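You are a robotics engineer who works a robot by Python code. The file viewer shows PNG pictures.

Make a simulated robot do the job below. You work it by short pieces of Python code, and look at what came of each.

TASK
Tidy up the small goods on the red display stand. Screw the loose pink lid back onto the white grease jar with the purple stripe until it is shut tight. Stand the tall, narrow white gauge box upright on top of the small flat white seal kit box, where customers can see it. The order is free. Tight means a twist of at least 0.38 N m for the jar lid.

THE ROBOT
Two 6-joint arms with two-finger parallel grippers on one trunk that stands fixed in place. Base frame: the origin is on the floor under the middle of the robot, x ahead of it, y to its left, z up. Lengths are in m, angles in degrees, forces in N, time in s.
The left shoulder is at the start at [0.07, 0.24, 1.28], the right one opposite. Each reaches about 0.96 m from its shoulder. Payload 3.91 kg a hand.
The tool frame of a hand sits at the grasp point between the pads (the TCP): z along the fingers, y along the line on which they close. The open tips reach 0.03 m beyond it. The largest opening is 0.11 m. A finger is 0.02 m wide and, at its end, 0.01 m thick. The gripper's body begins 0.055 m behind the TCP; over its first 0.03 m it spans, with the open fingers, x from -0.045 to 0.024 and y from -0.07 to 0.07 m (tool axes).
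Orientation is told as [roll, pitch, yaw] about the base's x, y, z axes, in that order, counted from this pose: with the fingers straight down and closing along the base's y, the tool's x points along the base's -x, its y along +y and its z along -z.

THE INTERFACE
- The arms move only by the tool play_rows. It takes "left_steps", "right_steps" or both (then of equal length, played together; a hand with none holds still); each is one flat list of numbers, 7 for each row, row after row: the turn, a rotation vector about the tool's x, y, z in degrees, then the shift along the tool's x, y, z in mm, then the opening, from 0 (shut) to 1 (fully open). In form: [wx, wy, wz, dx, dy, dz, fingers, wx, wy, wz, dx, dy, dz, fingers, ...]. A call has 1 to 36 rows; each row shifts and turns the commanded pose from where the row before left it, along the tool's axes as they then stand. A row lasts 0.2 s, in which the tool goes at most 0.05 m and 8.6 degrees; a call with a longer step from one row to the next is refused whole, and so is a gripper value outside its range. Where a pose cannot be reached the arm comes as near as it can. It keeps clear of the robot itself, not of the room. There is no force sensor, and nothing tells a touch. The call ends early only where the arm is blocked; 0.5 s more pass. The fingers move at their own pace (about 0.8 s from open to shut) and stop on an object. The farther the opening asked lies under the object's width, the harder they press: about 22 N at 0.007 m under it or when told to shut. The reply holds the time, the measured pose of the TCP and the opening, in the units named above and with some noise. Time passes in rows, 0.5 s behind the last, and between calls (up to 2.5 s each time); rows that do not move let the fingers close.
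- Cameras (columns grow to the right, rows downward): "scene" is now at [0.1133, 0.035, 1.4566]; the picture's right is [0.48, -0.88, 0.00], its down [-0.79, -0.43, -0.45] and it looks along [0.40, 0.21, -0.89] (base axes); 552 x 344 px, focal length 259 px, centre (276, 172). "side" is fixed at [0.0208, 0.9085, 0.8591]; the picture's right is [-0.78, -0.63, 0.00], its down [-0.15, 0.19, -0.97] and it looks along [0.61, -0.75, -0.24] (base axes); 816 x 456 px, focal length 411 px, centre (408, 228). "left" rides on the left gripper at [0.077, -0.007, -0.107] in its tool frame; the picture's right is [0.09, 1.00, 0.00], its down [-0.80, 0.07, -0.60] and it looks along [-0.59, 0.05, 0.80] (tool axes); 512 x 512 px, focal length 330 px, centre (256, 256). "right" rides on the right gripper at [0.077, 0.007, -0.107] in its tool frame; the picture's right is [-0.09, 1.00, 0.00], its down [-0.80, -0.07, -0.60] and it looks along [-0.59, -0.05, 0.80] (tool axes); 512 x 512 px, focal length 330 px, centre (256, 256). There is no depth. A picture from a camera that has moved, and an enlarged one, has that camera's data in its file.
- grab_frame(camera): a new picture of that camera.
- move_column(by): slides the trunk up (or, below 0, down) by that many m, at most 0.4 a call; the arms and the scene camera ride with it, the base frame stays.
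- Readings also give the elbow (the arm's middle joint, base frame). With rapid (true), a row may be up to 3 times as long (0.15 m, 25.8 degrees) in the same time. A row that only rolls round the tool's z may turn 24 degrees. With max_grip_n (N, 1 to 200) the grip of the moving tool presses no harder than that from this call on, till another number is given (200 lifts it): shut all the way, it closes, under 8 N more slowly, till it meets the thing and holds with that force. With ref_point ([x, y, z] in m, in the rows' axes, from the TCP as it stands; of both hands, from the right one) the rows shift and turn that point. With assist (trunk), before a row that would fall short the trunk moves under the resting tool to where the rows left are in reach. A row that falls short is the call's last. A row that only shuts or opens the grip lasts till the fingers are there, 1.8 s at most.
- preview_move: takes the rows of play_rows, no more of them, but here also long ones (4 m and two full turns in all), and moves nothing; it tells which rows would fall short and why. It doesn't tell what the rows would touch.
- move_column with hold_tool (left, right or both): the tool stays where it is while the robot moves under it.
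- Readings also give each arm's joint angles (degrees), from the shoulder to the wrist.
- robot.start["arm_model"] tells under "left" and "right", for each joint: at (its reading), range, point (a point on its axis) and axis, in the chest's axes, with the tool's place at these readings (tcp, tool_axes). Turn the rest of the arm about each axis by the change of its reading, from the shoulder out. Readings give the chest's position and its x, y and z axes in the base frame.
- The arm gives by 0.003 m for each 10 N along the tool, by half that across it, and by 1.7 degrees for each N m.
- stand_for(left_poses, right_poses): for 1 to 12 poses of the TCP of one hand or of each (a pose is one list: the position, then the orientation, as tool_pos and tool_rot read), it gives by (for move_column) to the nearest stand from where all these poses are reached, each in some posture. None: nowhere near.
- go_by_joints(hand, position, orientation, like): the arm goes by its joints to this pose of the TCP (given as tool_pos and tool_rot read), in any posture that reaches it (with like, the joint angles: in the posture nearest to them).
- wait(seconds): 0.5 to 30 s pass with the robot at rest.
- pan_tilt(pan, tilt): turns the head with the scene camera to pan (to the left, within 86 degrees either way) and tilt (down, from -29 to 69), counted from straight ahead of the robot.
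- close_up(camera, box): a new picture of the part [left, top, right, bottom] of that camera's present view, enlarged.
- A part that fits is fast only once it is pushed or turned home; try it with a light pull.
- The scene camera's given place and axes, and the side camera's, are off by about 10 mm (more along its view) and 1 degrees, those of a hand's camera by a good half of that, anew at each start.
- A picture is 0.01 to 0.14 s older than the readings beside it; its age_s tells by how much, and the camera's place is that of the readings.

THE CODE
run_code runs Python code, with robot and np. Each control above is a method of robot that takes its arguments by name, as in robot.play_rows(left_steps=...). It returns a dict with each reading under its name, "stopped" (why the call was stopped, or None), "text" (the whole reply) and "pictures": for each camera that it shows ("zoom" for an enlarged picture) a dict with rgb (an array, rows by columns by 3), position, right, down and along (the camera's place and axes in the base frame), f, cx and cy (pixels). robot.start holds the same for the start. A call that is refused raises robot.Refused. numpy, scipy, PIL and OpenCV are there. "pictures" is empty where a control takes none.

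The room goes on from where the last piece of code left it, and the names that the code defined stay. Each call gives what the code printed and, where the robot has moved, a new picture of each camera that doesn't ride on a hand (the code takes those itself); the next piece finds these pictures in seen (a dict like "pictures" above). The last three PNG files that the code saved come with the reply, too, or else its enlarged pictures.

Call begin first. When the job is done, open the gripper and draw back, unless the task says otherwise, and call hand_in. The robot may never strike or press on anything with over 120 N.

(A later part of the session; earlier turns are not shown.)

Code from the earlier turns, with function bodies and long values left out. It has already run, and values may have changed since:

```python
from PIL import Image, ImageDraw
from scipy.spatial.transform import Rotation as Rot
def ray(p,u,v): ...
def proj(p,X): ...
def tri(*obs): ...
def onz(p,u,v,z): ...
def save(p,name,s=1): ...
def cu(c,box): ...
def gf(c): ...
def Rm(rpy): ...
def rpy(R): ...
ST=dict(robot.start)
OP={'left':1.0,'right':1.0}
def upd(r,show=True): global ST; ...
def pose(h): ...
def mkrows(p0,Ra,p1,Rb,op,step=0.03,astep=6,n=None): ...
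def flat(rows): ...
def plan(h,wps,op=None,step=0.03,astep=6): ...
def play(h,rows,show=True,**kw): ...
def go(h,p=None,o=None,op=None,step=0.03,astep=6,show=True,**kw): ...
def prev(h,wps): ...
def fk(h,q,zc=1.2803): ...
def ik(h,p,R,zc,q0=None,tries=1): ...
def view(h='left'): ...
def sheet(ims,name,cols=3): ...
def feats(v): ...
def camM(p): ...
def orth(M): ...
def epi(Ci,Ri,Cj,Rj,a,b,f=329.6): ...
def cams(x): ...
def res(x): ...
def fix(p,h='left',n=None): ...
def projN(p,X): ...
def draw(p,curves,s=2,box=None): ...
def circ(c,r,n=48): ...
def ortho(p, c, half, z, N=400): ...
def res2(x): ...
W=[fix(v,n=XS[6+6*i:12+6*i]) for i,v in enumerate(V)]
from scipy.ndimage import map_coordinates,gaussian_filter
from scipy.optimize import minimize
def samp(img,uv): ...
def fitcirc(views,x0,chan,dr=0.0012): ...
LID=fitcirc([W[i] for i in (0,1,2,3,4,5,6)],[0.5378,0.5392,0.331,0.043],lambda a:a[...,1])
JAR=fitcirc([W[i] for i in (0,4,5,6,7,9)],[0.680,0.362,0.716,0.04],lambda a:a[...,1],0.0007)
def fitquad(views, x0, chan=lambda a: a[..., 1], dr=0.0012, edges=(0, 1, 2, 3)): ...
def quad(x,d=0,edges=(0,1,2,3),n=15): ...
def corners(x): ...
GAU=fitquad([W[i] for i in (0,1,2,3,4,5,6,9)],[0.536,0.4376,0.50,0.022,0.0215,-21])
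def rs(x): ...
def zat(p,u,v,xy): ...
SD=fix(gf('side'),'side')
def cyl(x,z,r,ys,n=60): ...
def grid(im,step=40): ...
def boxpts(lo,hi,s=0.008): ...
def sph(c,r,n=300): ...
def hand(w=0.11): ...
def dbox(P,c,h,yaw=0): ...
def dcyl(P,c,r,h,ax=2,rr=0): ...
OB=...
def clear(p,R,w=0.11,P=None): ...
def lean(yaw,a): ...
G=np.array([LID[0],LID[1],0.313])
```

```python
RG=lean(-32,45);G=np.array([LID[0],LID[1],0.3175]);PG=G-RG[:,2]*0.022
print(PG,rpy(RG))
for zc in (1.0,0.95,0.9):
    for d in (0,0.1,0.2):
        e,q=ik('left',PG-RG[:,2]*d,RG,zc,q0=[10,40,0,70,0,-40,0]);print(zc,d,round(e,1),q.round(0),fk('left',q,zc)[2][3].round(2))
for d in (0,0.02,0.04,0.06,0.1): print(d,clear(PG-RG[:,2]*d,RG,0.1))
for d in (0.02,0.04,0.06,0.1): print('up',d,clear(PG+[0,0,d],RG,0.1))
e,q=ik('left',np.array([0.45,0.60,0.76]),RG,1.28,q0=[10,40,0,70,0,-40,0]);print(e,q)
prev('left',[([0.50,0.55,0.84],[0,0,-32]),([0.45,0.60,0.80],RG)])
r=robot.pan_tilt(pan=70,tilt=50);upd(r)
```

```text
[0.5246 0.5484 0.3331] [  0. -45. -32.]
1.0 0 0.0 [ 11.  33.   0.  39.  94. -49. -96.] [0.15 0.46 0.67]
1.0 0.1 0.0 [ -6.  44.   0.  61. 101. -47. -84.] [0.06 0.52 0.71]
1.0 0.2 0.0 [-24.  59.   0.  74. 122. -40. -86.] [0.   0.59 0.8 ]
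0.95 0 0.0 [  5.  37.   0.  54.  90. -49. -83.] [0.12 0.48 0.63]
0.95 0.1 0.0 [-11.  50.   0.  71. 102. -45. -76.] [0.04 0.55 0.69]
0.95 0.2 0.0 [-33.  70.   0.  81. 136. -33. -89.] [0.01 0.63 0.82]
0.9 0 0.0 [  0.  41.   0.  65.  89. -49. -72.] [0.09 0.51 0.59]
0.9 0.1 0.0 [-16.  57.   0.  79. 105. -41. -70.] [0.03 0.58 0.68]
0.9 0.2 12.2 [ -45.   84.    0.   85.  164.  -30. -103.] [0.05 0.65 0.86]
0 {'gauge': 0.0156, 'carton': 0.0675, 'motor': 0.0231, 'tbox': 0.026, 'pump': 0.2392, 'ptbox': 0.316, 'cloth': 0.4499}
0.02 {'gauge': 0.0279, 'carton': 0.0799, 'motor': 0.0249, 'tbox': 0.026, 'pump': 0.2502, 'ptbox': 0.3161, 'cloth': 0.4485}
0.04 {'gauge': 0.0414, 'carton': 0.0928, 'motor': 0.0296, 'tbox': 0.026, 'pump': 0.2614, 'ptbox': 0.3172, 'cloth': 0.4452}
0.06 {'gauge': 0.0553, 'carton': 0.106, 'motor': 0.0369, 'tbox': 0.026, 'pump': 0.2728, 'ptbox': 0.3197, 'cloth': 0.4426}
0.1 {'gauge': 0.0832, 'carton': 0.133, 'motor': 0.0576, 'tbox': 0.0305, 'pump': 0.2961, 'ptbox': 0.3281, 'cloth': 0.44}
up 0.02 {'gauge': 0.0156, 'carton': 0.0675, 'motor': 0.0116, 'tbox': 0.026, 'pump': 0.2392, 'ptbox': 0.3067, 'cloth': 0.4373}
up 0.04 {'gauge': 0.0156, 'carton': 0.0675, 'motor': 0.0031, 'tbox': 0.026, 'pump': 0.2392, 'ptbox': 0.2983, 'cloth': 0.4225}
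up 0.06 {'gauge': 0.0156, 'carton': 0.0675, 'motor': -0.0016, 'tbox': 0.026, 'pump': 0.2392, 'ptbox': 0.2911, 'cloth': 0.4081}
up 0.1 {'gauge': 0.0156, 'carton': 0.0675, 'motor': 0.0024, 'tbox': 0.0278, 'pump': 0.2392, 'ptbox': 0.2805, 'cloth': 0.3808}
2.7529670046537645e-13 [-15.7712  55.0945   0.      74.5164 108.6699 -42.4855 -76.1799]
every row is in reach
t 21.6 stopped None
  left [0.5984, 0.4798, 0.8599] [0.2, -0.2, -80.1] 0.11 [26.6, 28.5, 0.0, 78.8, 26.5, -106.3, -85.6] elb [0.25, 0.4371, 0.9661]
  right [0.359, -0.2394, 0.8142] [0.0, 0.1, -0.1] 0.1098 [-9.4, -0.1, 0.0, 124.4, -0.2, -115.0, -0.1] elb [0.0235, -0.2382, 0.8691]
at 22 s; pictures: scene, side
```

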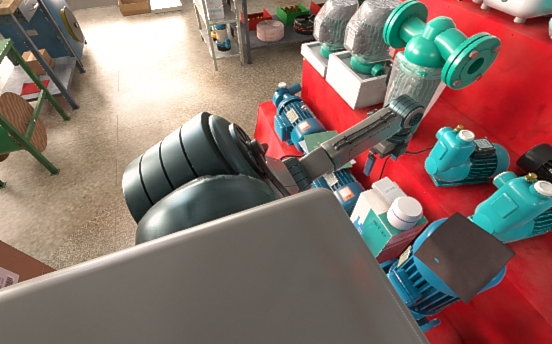

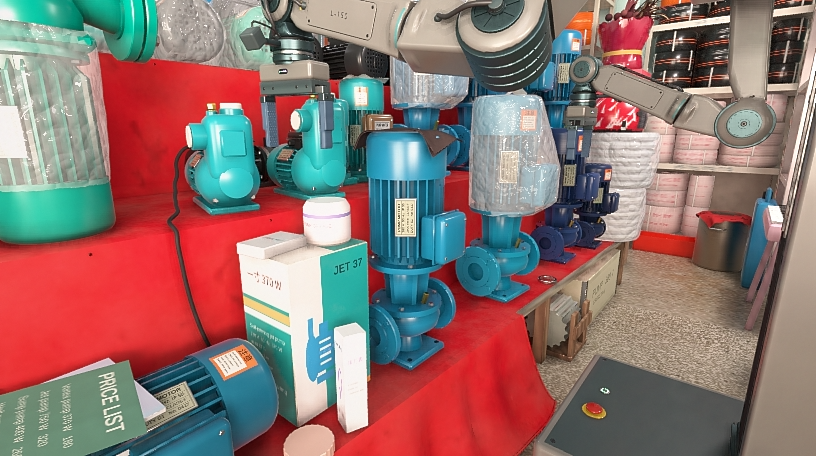

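```python
PRE=PG-RG[:,2]*0.13
print([min(clear(PRE+[0,0,d],RG).values()) for d in np.arange(0,0.34,0.03)])
play('left',plan('left',[([0.50,0.55,0.84],[0,0,-32]),(PRE+[0,0,0.33],RG)]))
upd(robot.pan_tilt(pan=50,tilt=55),False)
upd(robot.move_column(by=-0.2))
```

```text
[0.0316, 0.0316, 0.0385, 0.0559, 0.0808, 0.1083, 0.1369, 0.1548, 0.1562, 0.1629, 0.1746, 0.1904]
t 25.8 stopped None
  left [0.4481, 0.5978, 0.7546] [0.0, -44.9, -32.0] 0.11 [-16.6, 55.2, 0.0, 75.4, 108.9, -41.6, -76.2] elb [0.0219, 0.5745, 1.0501]
  right [0.359, -0.2394, 0.8142] [0.0, 0.1, -0.1] 0.1098 [-9.3, 0.0, 0.0, 124.2, -0.1, -115.0, 0.0] elb [0.0227, -0.2416, 0.8705]
t 30.1 stopped None
  left [0.449, 0.5973, 0.555] [0.0, -44.9, -32.0] 0.11 [-16.4, 55.0, 0.0, 75.1, 108.7, -41.8, -76.4] elb [0.0225, 0.5775, 0.8489]
  right [0.3589, -0.2403, 0.6147] [0.0, 0.1, -0.1] 0.1098 [-9.4, 0.1, 0.0, 124.0, 0.1, -114.6, 0.1] elb [0.0227, -0.2437, 0.6734]
at 30 s; pictures: scene, side
```

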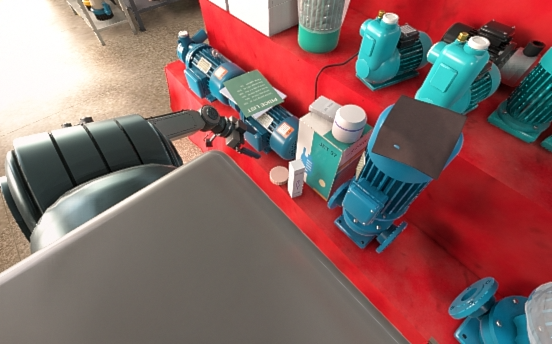

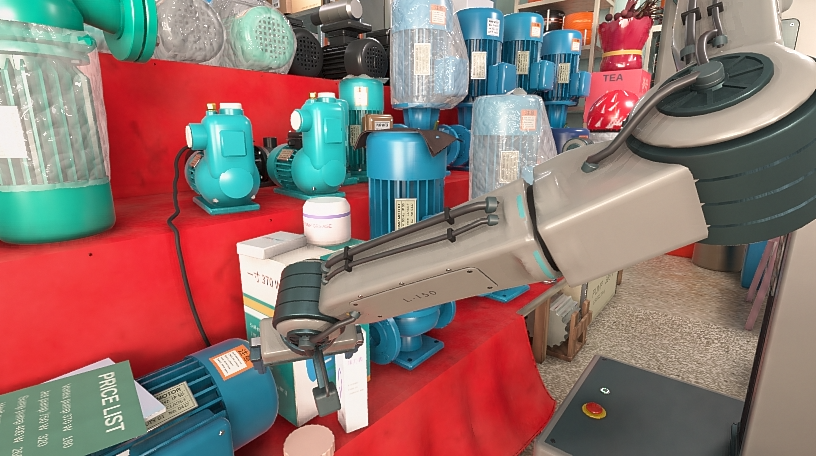

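```python
V2=[fix(view())]
upd(robot.move_column(by=-0.13))
V2.append(fix(view()))
go('left',PG-RG[:,2]*0.07,RG,op=0.95,step=0.015)
V2.append(fix(view()))
print(ST['chest position'])
sheet([draw(p,[circ(LID,LID[3]),circ([LID[0],LID[1],0.301],LID[3]),quad([*GAU[:2],0.301,*GAU[3:]])],1.5,[0,0,512,340]) for p in V2],'a.png',2)
```

```text
t 32.2 stopped None
  left [0.4492, 0.5962, 0.4255] [0.0, -44.9, -32.0] 0.11 [-16.5, 55.2, 0.0, 75.3, 108.9, -41.7, -76.2] elb [0.0227, 0.5779, 0.7189]
  right [0.3585, -0.24, 0.4857] [0.0, 0.1, -0.1] 0.1098 [-9.3, 0.1, 0.0, 124.2, 0.1, -115.0, 0.0] elb [0.0246, -0.2427, 0.5442]
t 34.0 stopped None
  left [0.4806, 0.575, 0.3821] [-0.1, -45.0, -31.9] 0.105 [-6.7, 45.9, 0.0, 67.5, 98.1, -46.2, -76.8] elb [0.0568, 0.5349, 0.6643]
  right [0.3593, -0.2405, 0.485] [0.0, 0.1, -0.1] 0.1098 [-9.3, 0.1, 0.0, 124.2, 0.0, -114.9, 0.0] elb [0.0233, -0.2396, 0.5418]
[0.0006, 0.0007, 0.9496]
at 34 s; pictures: scene, side, a.png
```

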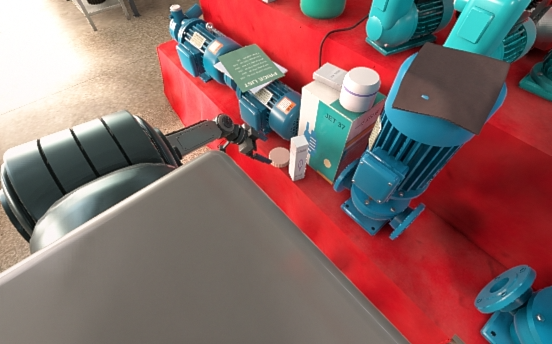

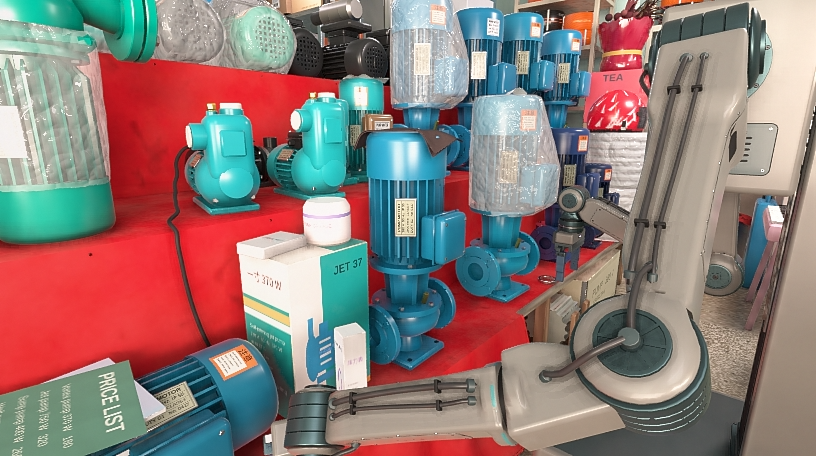

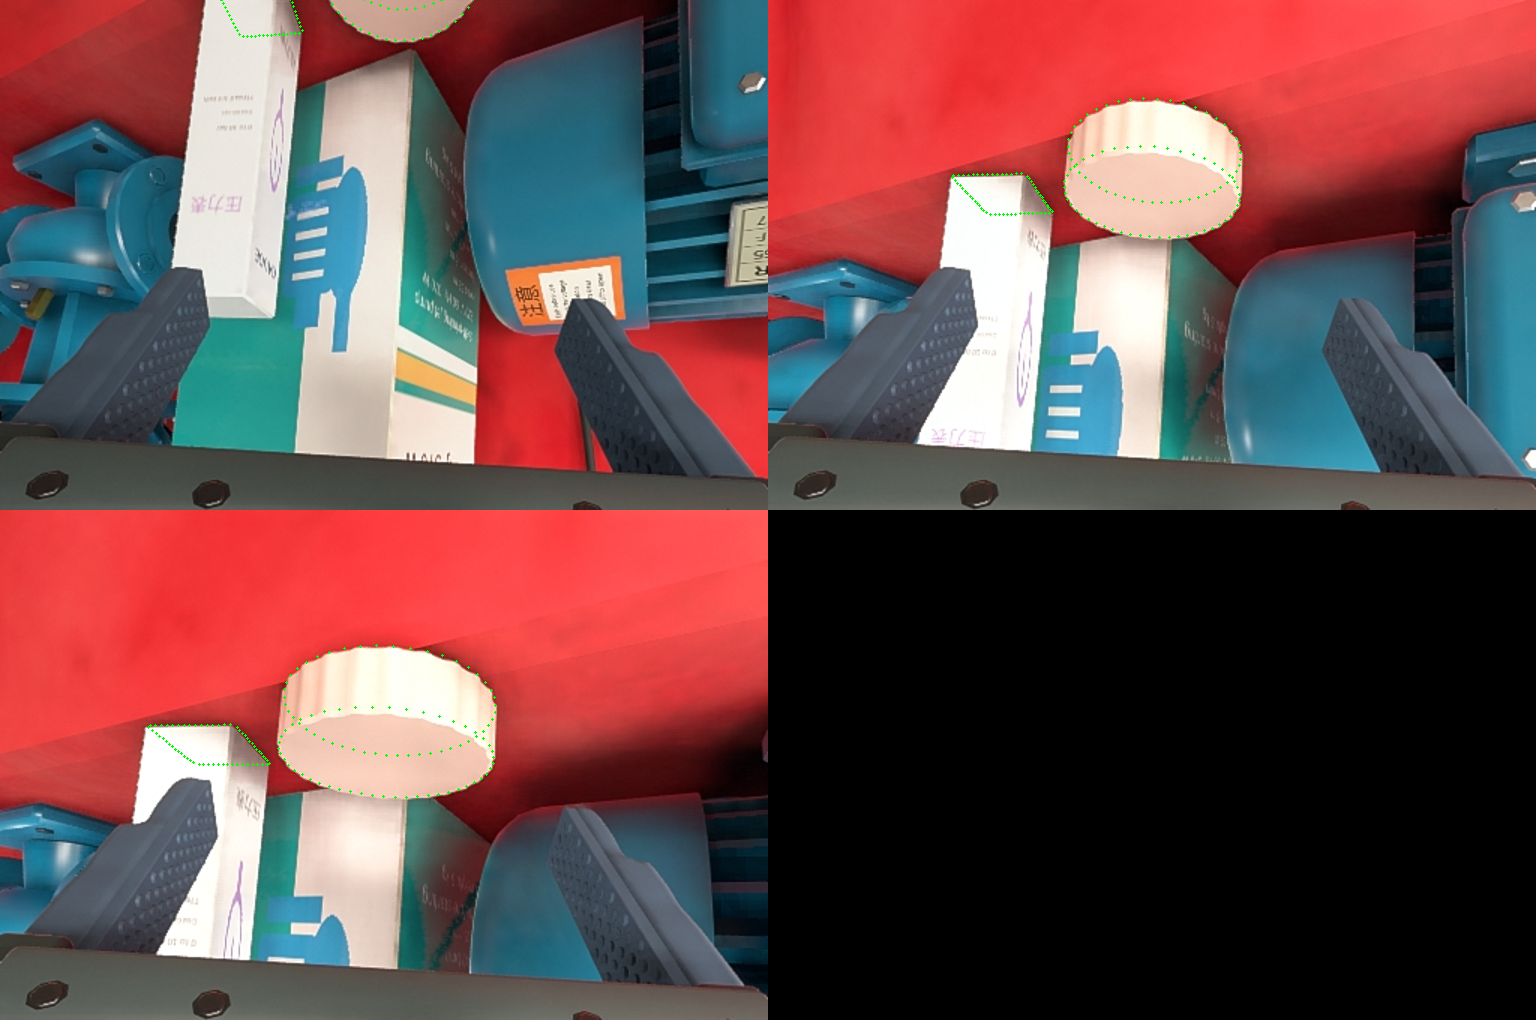

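```python
go('left',PG-RG[:,2]*0.02,RG,op=0.92,step=0.01)
V2.append(fix(view()))
go('left',PG,RG,step=0.005)
V2.append(fix(view()))
sheet([draw(p,[circ(LID,LID[3]),circ([LID[0],LID[1],0.301],LID[3]),quad([*GAU[:2],0.301,*GAU[3:]])],1.5,[0,0,512,340]) for p in V2[-2:]],'a.png',2)
z=cu('scene',[220,110,330,190]);save(z,'b.png')
```

```text
t 35.7 stopped None
  left [0.5124, 0.5561, 0.3466] [-0.3, -45.0, -31.9] 0.101 [1.3, 39.4, 0.0, 59.1, 92.0, -48.5, -79.9] elb [0.0969, 0.5009, 0.6351]
  right [0.3594, -0.2405, 0.485] [0.0, 0.1, -0.1] 0.1098 [-9.3, 0.0, 0.0, 124.2, 0.0, -114.9, 0.0] elb [0.0233, -0.2396, 0.5418]
t 36.9 stopped None
  left [0.5252, 0.5488, 0.3356] [0.2, -45.0, -32.3] 0.101 [4.1, 37.1, 0.0, 55.7, 90.3, -48.5, -81.9] elb [0.1129, 0.4884, 0.6263]
  right [0.3594, -0.2405, 0.485] [0.0, 0.1, -0.1] 0.1098 [-9.3, 0.0, 0.0, 124.2, 0.0, -114.9, 0.0] elb [0.0233, -0.2396, 0.5418]
at 37 s; pictures: scene, side, a.png, b.png
```

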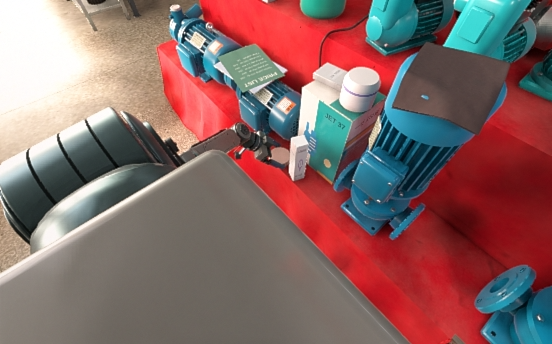

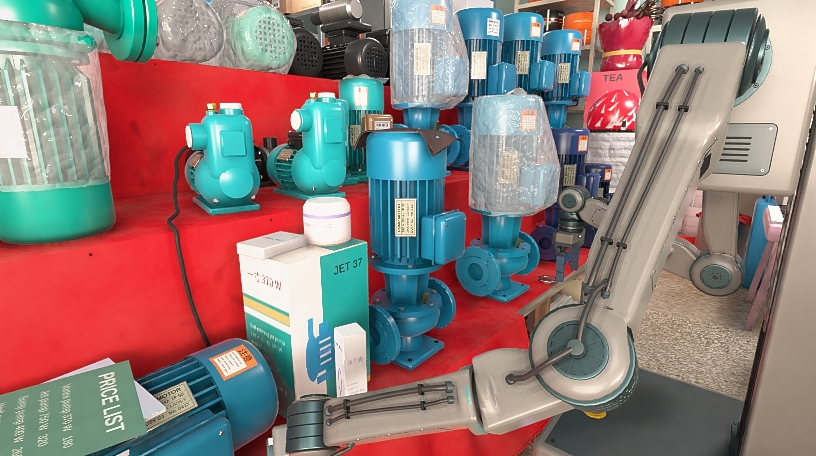

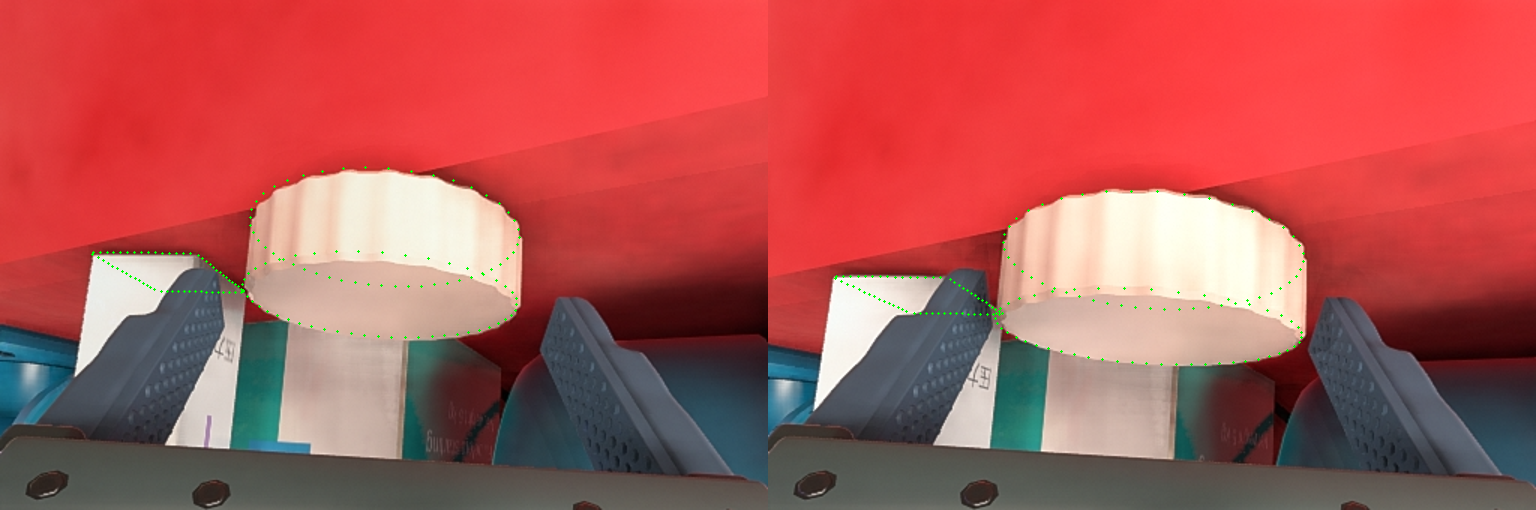

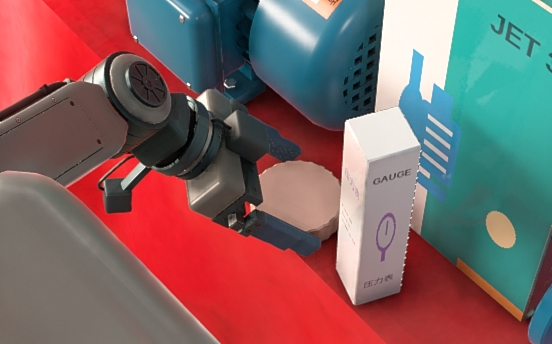

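```python
upd(robot.wait(seconds=0.5))
def rel(h,dp=(0,0,0),rv=(0,0,0),op=None,n=None,step=0.01,astep=6,show=True,**kw):
    # relative move given in base axes
    p,R=pose(h);Rb=Rot.from_rotvec(np.radians(rv)).as_matrix()@R
    return play(h,mkrows(p,R,p+np.array(dp),Rb,OP[h] if op is None else op,step,astep,n),show,**kw)
def grip(h,op,n=2,**kw): return play(h,[[0]*6+[op]]*n,**kw)
dz=PG[2]-ST['left_tool_pos'][2];print(dz)
rel('left',[0,0,dz],n=2)
grip('left',0.0,3)
v=fix(view());V2.append(v)
Image.fromarray(draw(v,[circ([LID[0],LID[1],0.3255],LID[3]),circ([LID[0],LID[1],0.301],LID[3])],2,[0,0,512,340])).save('a.png')
z=cu('scene',[220,110,330,190]);save(z,'b.png')
```

```text
t 37.4 stopped None
  left [0.5252, 0.5488, 0.3355] [0.3, -45.0, -32.3] 0.101 [4.1, 37.1, 0.0, 55.7, 90.3, -48.4, -81.9] elb [0.1129, 0.4884, 0.6263]
  right [0.3593, -0.2405, 0.4849] [0.0, 0.1, -0.1] 0.1098 [-9.3, 0.0, 0.0, 124.2, 0.0, -114.9, 0.0] elb [0.0233, -0.2396, 0.5418]
-0.00244365081389597
t 38.0 stopped None
  left [0.5264, 0.5507, 0.3327] [0.2, -45.0, -32.3] 0.101 [4.3, 36.9, 0.0, 55.0, 90.4, -48.5, -82.4] elb [0.1169, 0.4842, 0.6224]
  right [0.3593, -0.2405, 0.4849] [0.0, 0.1, -0.1] 0.1098 [-9.3, 0.0, 0.0, 124.2, 0.0, -114.9, 0.0] elb [0.0233, -0.2396, 0.5418]
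t 39.4 stopped None
  left [0.5264, 0.5502, 0.3324] [0.4, -45.0, -32.3] 0.0845 [4.3, 36.9, 0.0, 55.1, 90.3, -48.4, -82.5] elb [0.1149, 0.4855, 0.6263]
  right [0.3593, -0.2405, 0.4849] [0.0, 0.1, -0.1] 0.1098 [-9.3, 0.0, 0.0, 124.2, 0.0, -114.9, 0.0] elb [0.0233, -0.2396, 0.5418]
at 39 s; pictures: scene, side, a.png, b.png
```

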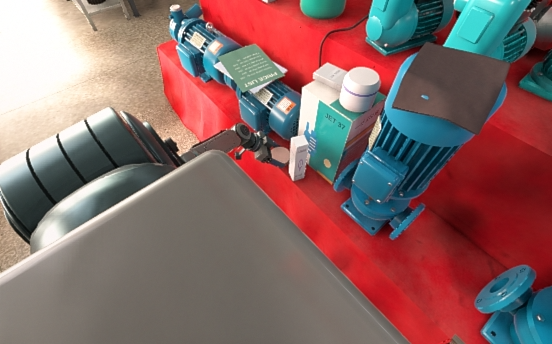

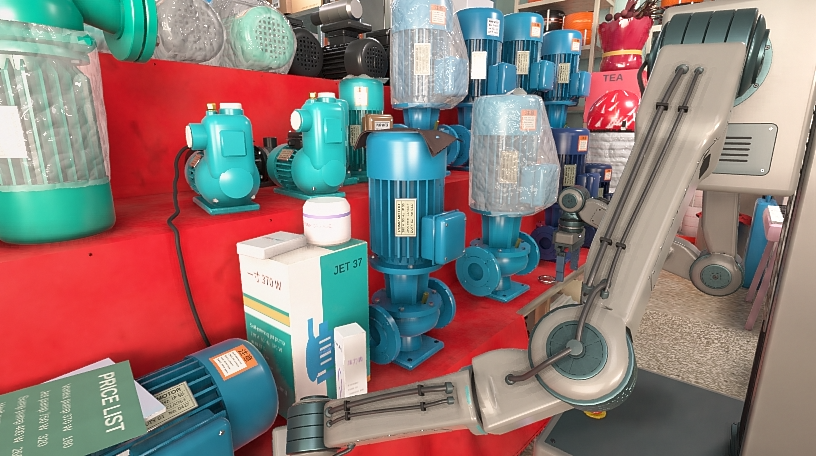

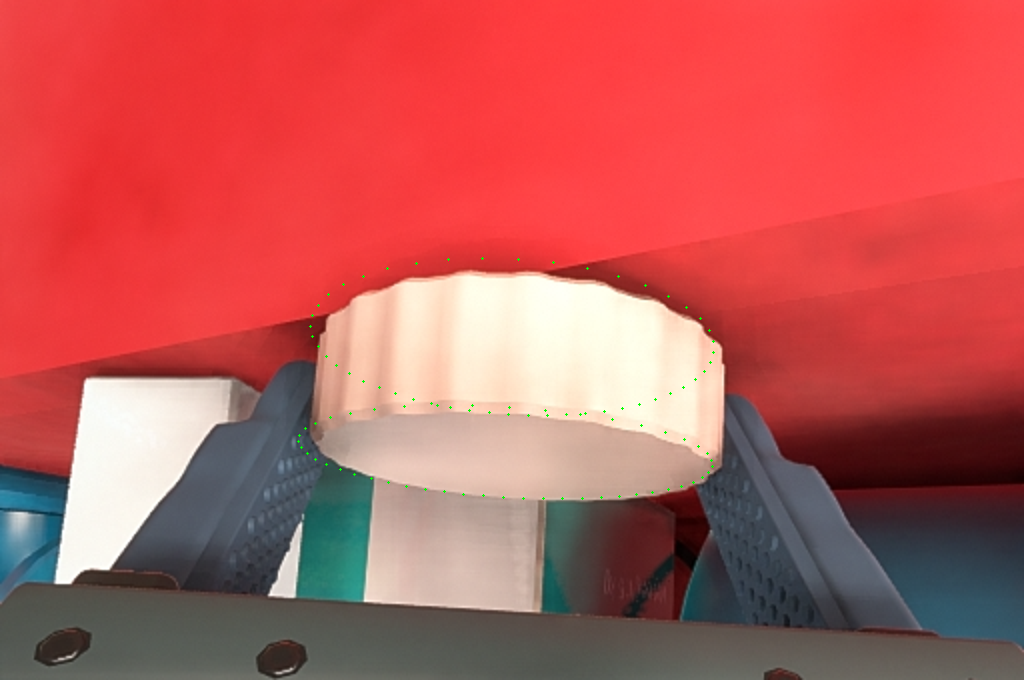

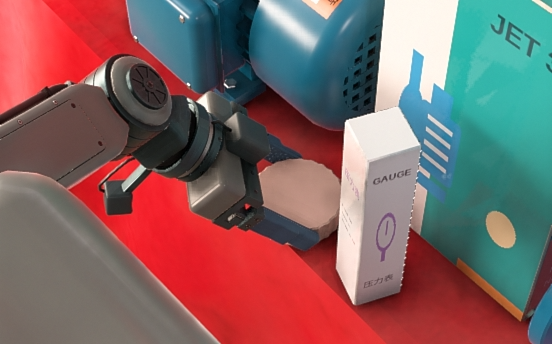

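```python
RG1=pose('left')[1]
play('left',plan('left',[(pose('left')[0]+[0,0,0.008],None)],step=0.004)+mkrows(PG,RG1,PG-RG1[:,2]*0.13+[-0.02,0,0],RG1,0.0,0.015))
v=fix(view());V2.append(v);save(v,'a.png',1.5)
```

```text
t 42.7 stopped None
  left [0.4274, 0.5969, 0.4325] [0.3, -45.0, -32.2] 0.0845 [-22.2, 58.4, 0.0, 78.6, 114.5, -37.9, -78.3] elb [0.0057, 0.5922, 0.7426]
  right [0.3594, -0.2405, 0.4849] [0.0, 0.1, -0.1] 0.1098 [-9.3, 0.1, 0.0, 124.1, 0.1, -114.8, 0.0] elb [0.0232, -0.2421, 0.5414]
at 43 s; pictures: scene, side, a.png
```

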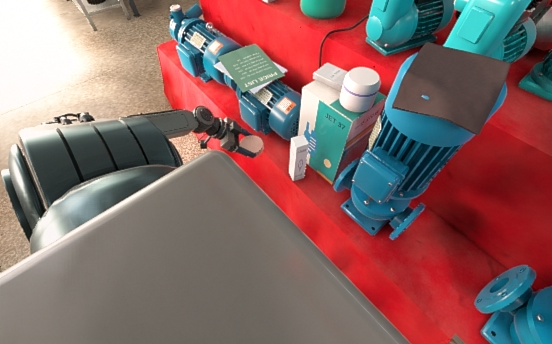

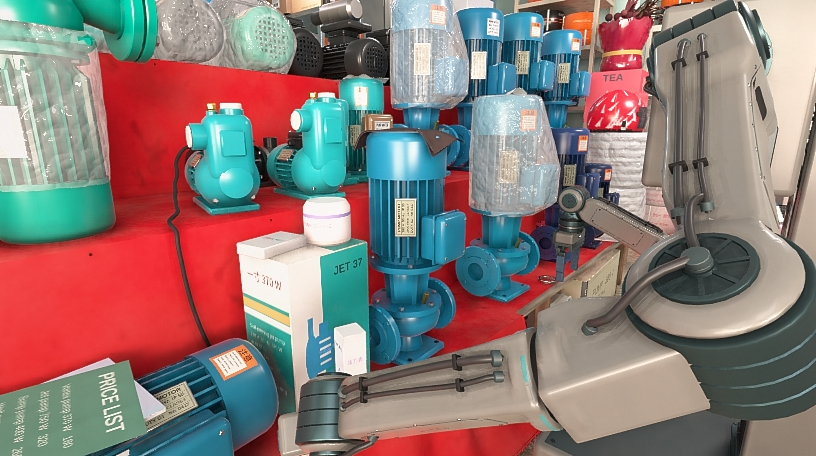

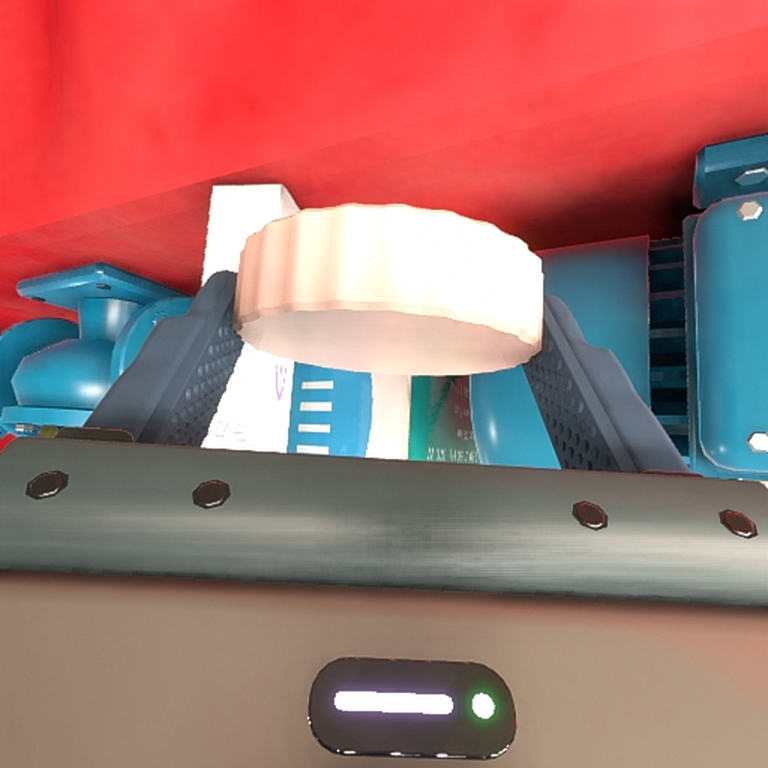

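```python
upd(robot.move_column(by=0.33))
upd(robot.pan_tilt(pan=28,tilt=50),False)
RJ=lean(-15,45)
# lid bottom centre in the tool frame, first guess
LB=RG1.T@(np.array([LID[0]+0.002,LID[1]+0.002,0.301])-np.array([0.5264,0.5502,0.3324]));print(LB)
JT=JAR[:3].copy()
PJ=JT-RJ@LB;print(PJ,clear(PJ,RJ))
wps=[([0.48,0.55,0.80],RG),(PJ+[0,0,0.04],RJ)]
prev('left',wps)
play('left',plan('left',wps,step=0.02))
v=fix(view());save(v,'a.png',1.5)
z=fix(cu('side',[260,140,400,260]),'side');save(z,'b.png')
```

```text
t 47.3 stopped None
  left [0.4277, 0.5981, 0.7606] [0.3, -45.0, -32.2] 0.0845 [-22.2, 58.4, 0.0, 78.5, 114.6, -38.0, -78.5] elb [0.0105, 0.5883, 1.0768]
  right [0.3593, -0.2397, 0.8142] [0.0, 0.1, -0.1] 0.1098 [-9.4, 0.1, 0.0, 124.0, 0.0, -114.7, 0.0] elb [0.0238, -0.2408, 0.8723]
[0.0112 0.0001 0.0332]
[0.6611 0.3665 0.751 ] {'gauge': 0.2404, 'carton': 0.0927, 'motor': 0.283, 'tbox': 0.3765, 'pump': 0.0373, 'ptbox': 0.1353, 'cloth': 0.0318}
every row is in reach
t 52.8 stopped None
  left [0.6629, 0.3681, 0.7919] [-0.1, -45.0, -14.9] 0.0845 [12.4, 20.1, 0.0, 83.4, 34.9, -53.4, -21.5] elb [0.1724, 0.3807, 0.9074]
  right [0.3596, -0.2403, 0.814] [0.0, 0.1, -0.1] 0.1098 [-9.4, 0.0, 0.0, 124.3, -0.1, -114.9, 0.0] elb [0.0234, -0.2381, 0.8728]
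at 53 s; pictures: scene, side, a.png, b.png
```

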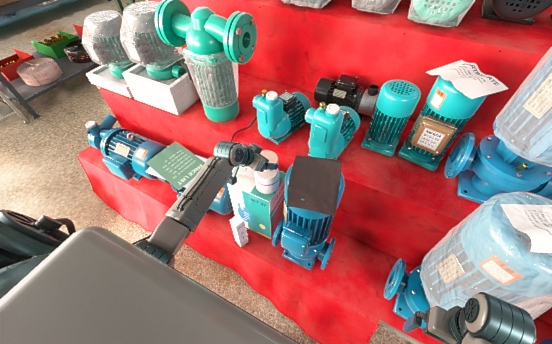

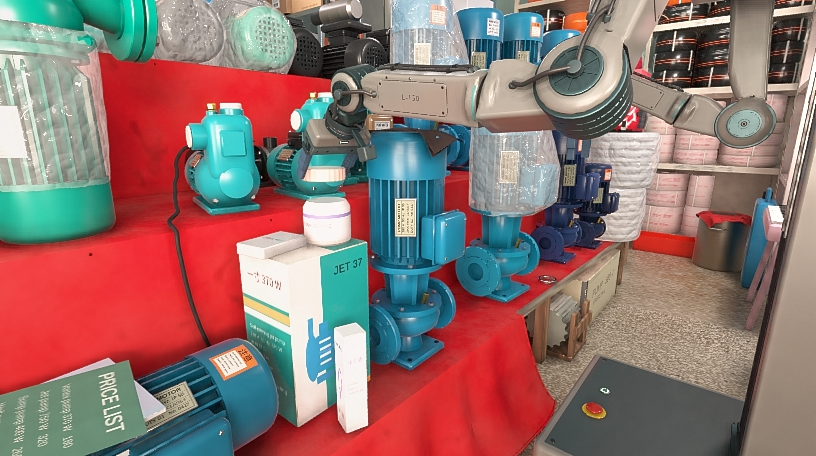

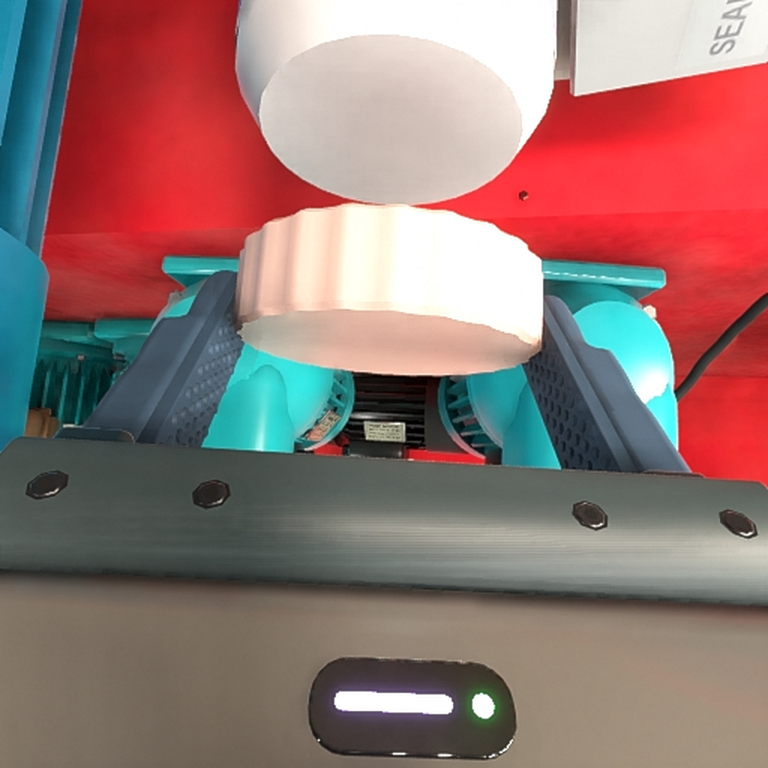

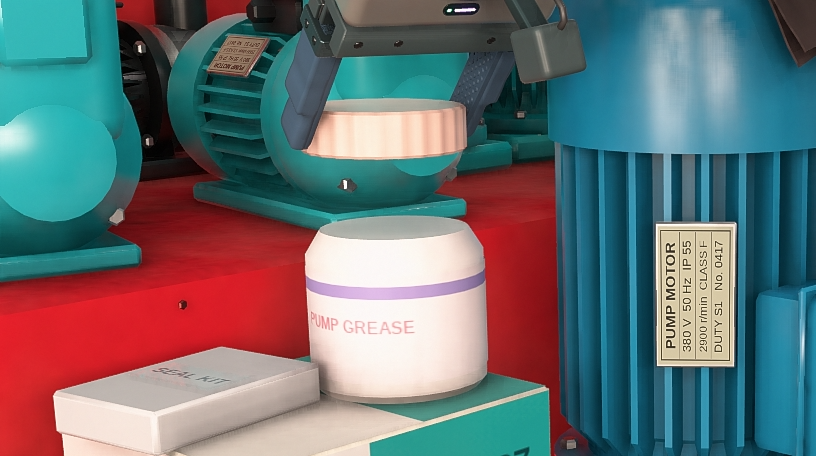

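```python
def circ3(c,n,r,N=72,facing=None):
    n=np.array(n,float)/np.linalg.norm(n);a=np.cross([0,1,0],n);a/=np.linalg.norm(a);b=np.cross(n,a)
    t=np.linspace(0,2*np.pi,N,endpoint=False);D=np.outer(np.cos(t),a)+np.outer(np.sin(t),b)
    return c+r*D,D
def edgescore(g,p,P,d=1.2):
    uv=projN(p,P);t=np.roll(uv,-1,0)-np.roll(uv,1,0);t/=np.linalg.norm(t,axis=1)[:,None];nn=np.c_[-t[:,1],t[:,0]]
    return np.sqrt(sum((samp(c,uv+nn*d)-samp(c,uv-nn*d))**2 for c in g)+4)**0.5
def chans(p,s=1.2): return [gaussian_filter(p['rgb'][...,k].astype(float),s) for k in range(3)]
def nm(f,x,sc,it=2):
    x=np.array(x,float);sc=np.array(sc,float);y=np.zeros(len(x))
    for k in range(it): y=minimize(lambda y:f(x+y*sc),y,method='Nelder-Mead',options=dict(initial_simplex=y+np.vstack([np.zeros(len(x)),np.eye(len(x))]),xatol=.01,fatol=1e-5,maxiter=1500)).x
    return x+y*sc
def lidcurves(x,p):
    # x: bottom centre(3), tilt(2), r, h
    n=np.array([x[3],x[4],1]);n/=np.linalg.norm(n)
    T,D=circ3(x[:3]+n*x[6],n,x[5]-0.0004);B,D=circ3(x[:3],n,x[5]-0.0004)
    return T,B,((p['position']-B)*D).sum(1)>0.02
def fitlid(views,x0,free=None):
    Gs=[chans(p) for p in views]
    def f(x):
        t=0
        for p,g in zip(views,Gs):
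            T,B,k=lidcurves(x,p);t+=edgescore(g,p,T).sum()+edgescore(g,p,B)[k].sum()
        return -t/100+0.02*((x[5]-0.0437)/0.0003)**2
    return nm(f,x0,[.0015]*3+[.01,.01,.0003,.0007],3)
def showlid(p,x,extra=[],s=1.5,box=None):
    T,B,k=lidcurves(x,p);return draw(p,[T,B[k]]+extra,s,box)
zh=fix(cu('left',[120,0,400,280]));zs=fix(cu('side',[285,155,365,225]),'side')
tp,tR=pose('left')
x=fitlid([zh,zs],[*(tp+tR@LB),0,0,0.0437,0.0245]);print('lid',x,'in tool',tR.T@(x[:3]-tp))
Gs=[chans(p) for p in (zh,zs)]
j=nm(lambda c:-sum(edgescore(g,p,circ(c,c[3],72)).mean() for g,p in zip(Gs,(zh,zs))),JAR,[.001]*3+[.0003]);print('jar',j,JAR)
Image.fromarray(showlid(zh,x,[circ(j,j[3])],2)).save('a.png');Image.fromarray(showlid(zs,x,[circ(j,j[3])],1.5)).save('b.png')
```

```text
lid [0.6747 0.3658 0.7624 0.0058 0.0028 0.0427 0.0234] in tool [0.0124 0.0009 0.0293]
jar [0.6736 0.3635 0.7199 0.0394] [0.6762 0.3626 0.7196 0.0396]
at 53 s; pictures: a.png, b.png
```

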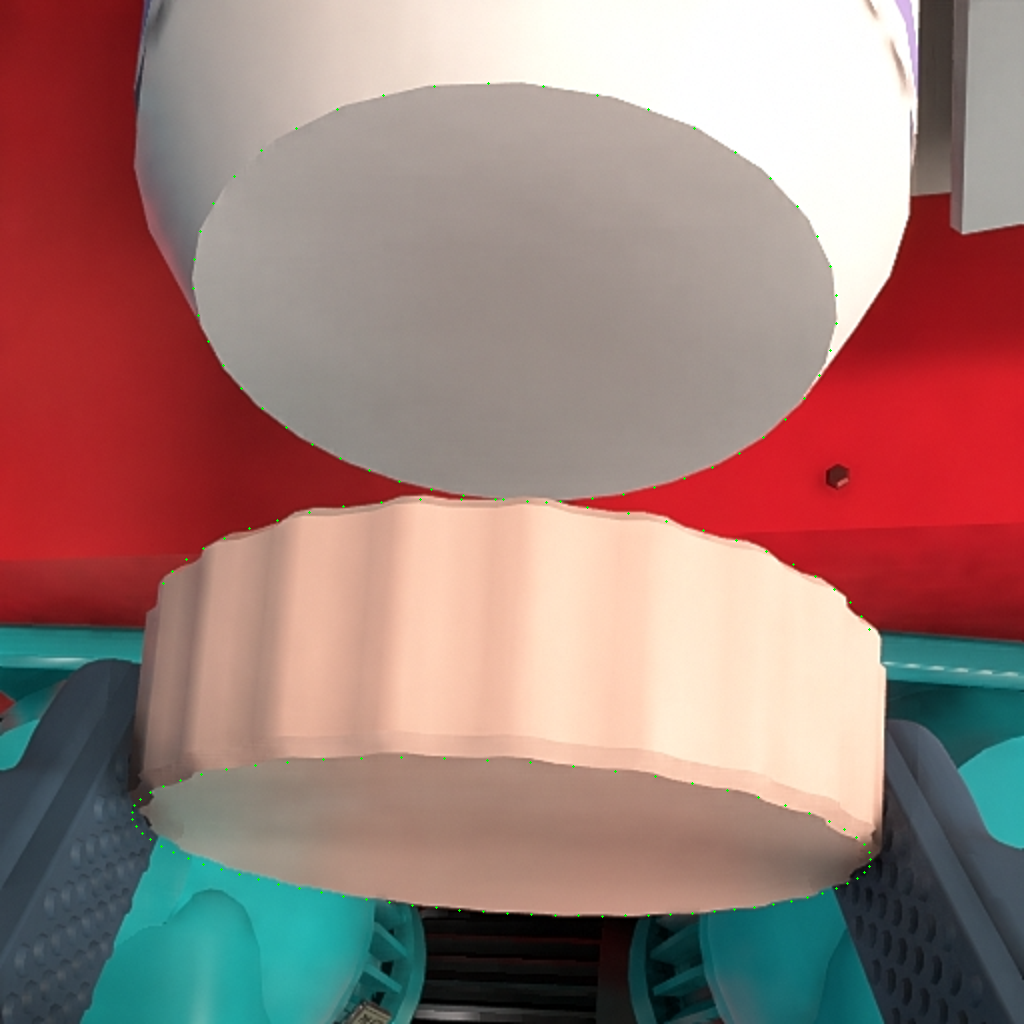

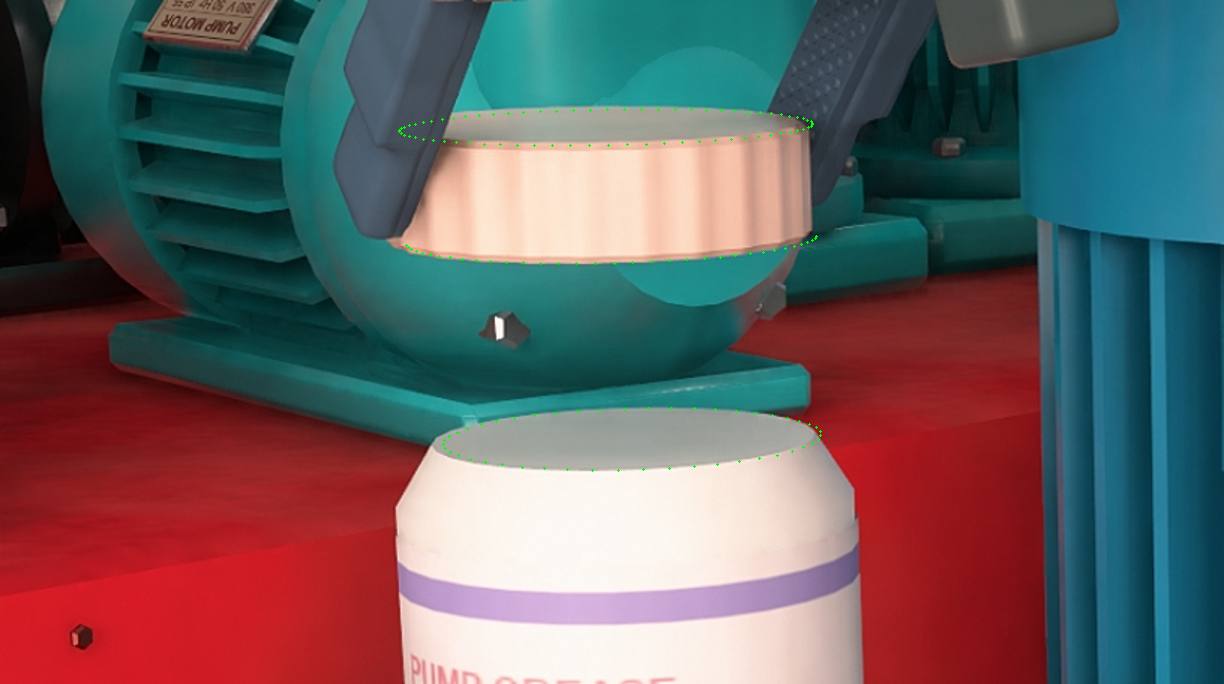

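```python
LB=tR.T@(x[:3]-tp)
rel('left',[-0.0002,-0.0025,-0.036],step=0.006)
def look():
    global zh,zs,zc
    zh=fix(cu('left',[120,0,400,280]));zs=fix(cu('side',[285,170,365,250]),'side')
    u,v=proj(gf('scene'),JAR[:3]);zc=cu('scene',[int(u-35),int(v-25),int(u+35),int(v+25)])
look()
tp,tR=pose('left');x[:3]=tp+tR@LB;print(x)
Image.fromarray(showlid(zh,x,[circ(j,j[3]),circ([j[0],j[1],.705],.048)],2)).save('a.png');Image.fromarray(showlid(zs,x,[circ(j,j[3]),circ([j[0],j[1],.705],.048)],1.5)).save('b.png');save(zc,'c.png',1.5)
```

```text
t 54.7 stopped None
  left [0.6631, 0.364, 0.7549] [-0.1, -45.0, -14.9] 0.0845 [12.3, 18.5, 0.0, 78.2, 35.6, -48.9, -25.1] elb [0.1707, 0.3707, 0.9041]
  right [0.3595, -0.2403, 0.8141] [0.0, 0.1, -0.1] 0.1098 [-9.4, -0.1, 0.0, 124.3, -0.2, -114.9, -0.1] elb [0.0233, -0.2384, 0.8729]
[0.6749 0.3617 0.7254 0.0058 0.0028 0.0427 0.0234]
at 55 s; pictures: scene, side, a.png, b.png, c.png
```

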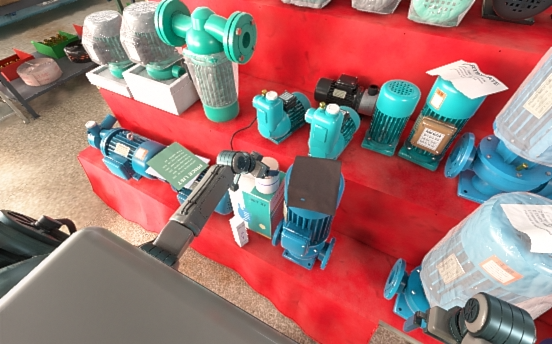

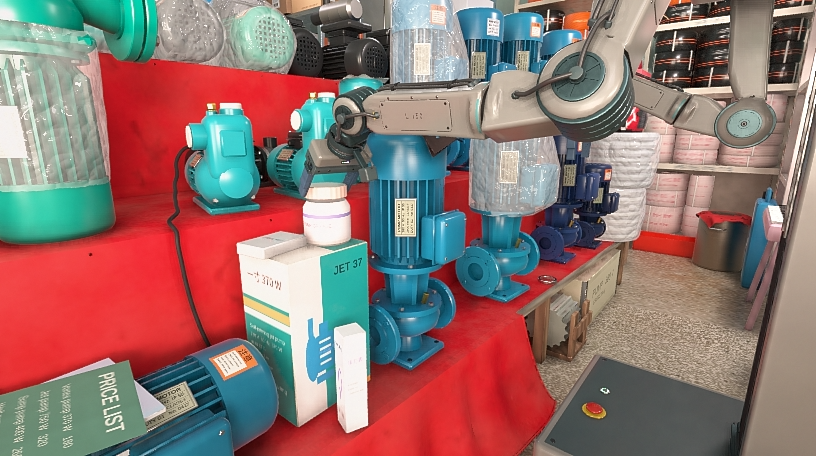

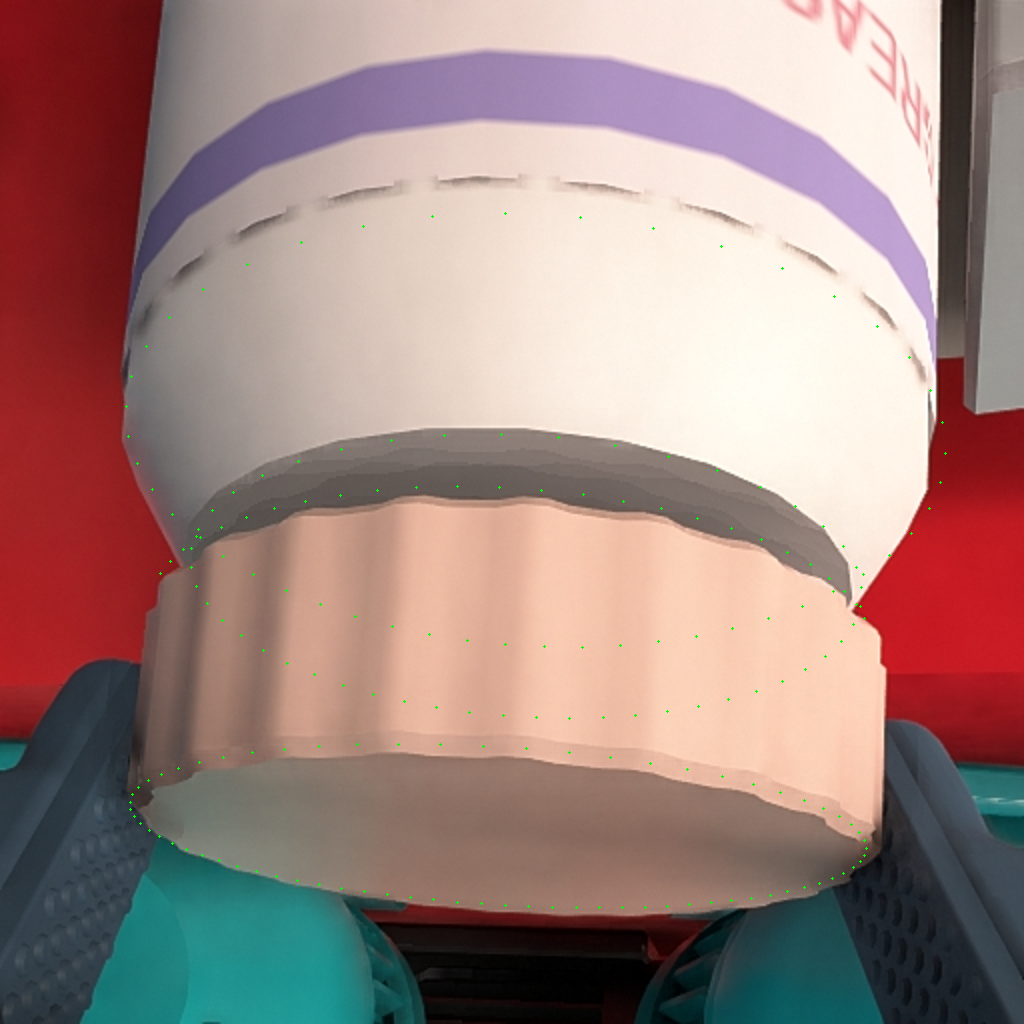

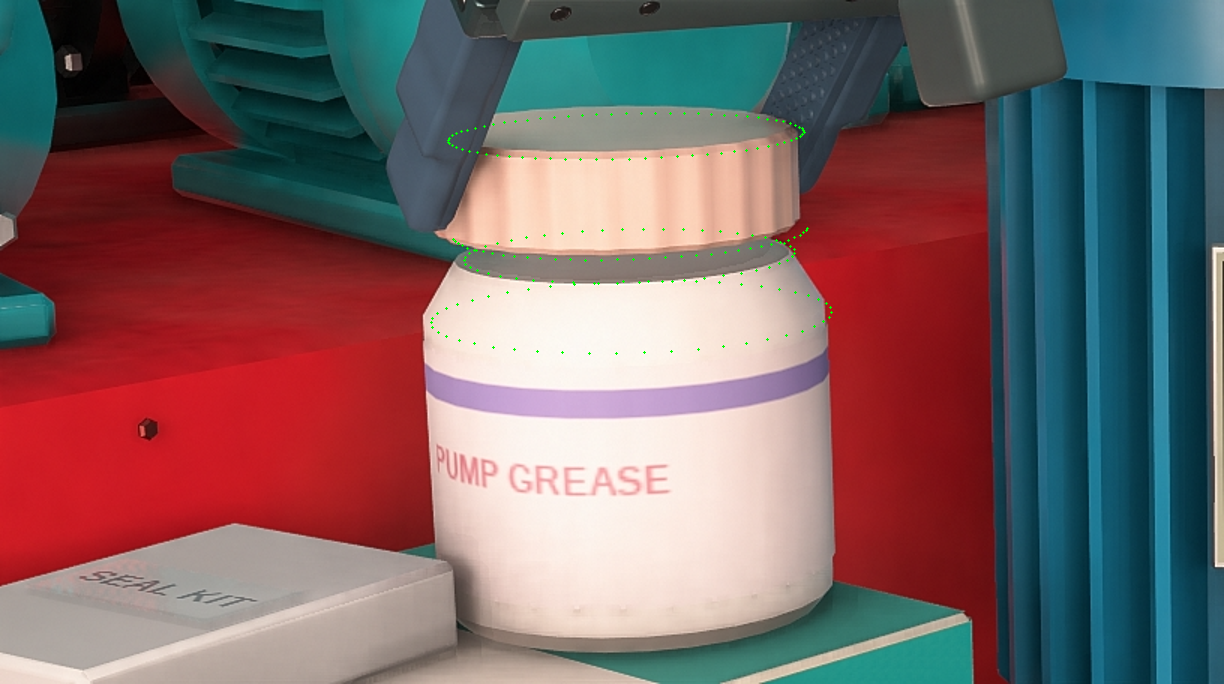

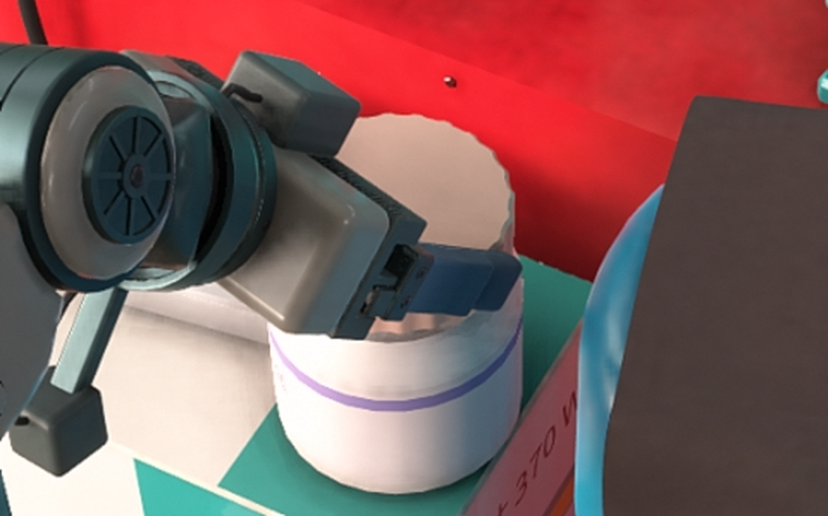

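```python
rel('left',[-0.0016,0.0004,-0.003],n=2)
for k in range(3):
    rel('left',[0,0,-0.002],n=1,show=False);print(ST['left_tool_pos'],ST['left_tool_rot'],ST['left_opening'])
look();save(zh,'a.png',1.5);save(zs,'b.png',1.5)
```

```text
t 55.3 stopped None
  left [0.6628, 0.3665, 0.7526] [-0.4, -45.0, -14.6] 0.0845 [12.2, 18.5, 0.0, 77.7, 36.0, -48.5, -25.6] elb [0.1707, 0.3707, 0.9041]
  right [0.3597, -0.2401, 0.8141] [0.0, 0.1, -0.1] 0.1098 [-9.4, -0.1, 0.0, 124.3, -0.2, -114.9, -0.1] elb [0.0233, -0.2384, 0.8729]
[0.6627, 0.3664, 0.7526] [-0.3, -45.0, -14.8] 0.0843
[0.6627, 0.3664, 0.7526] [-0.2, -45.1, -14.7] 0.0843
[0.6627, 0.3664, 0.7526] [-0.2, -45.1, -14.7] 0.0843
at 57 s; pictures: scene, side, a.png, b.png
```

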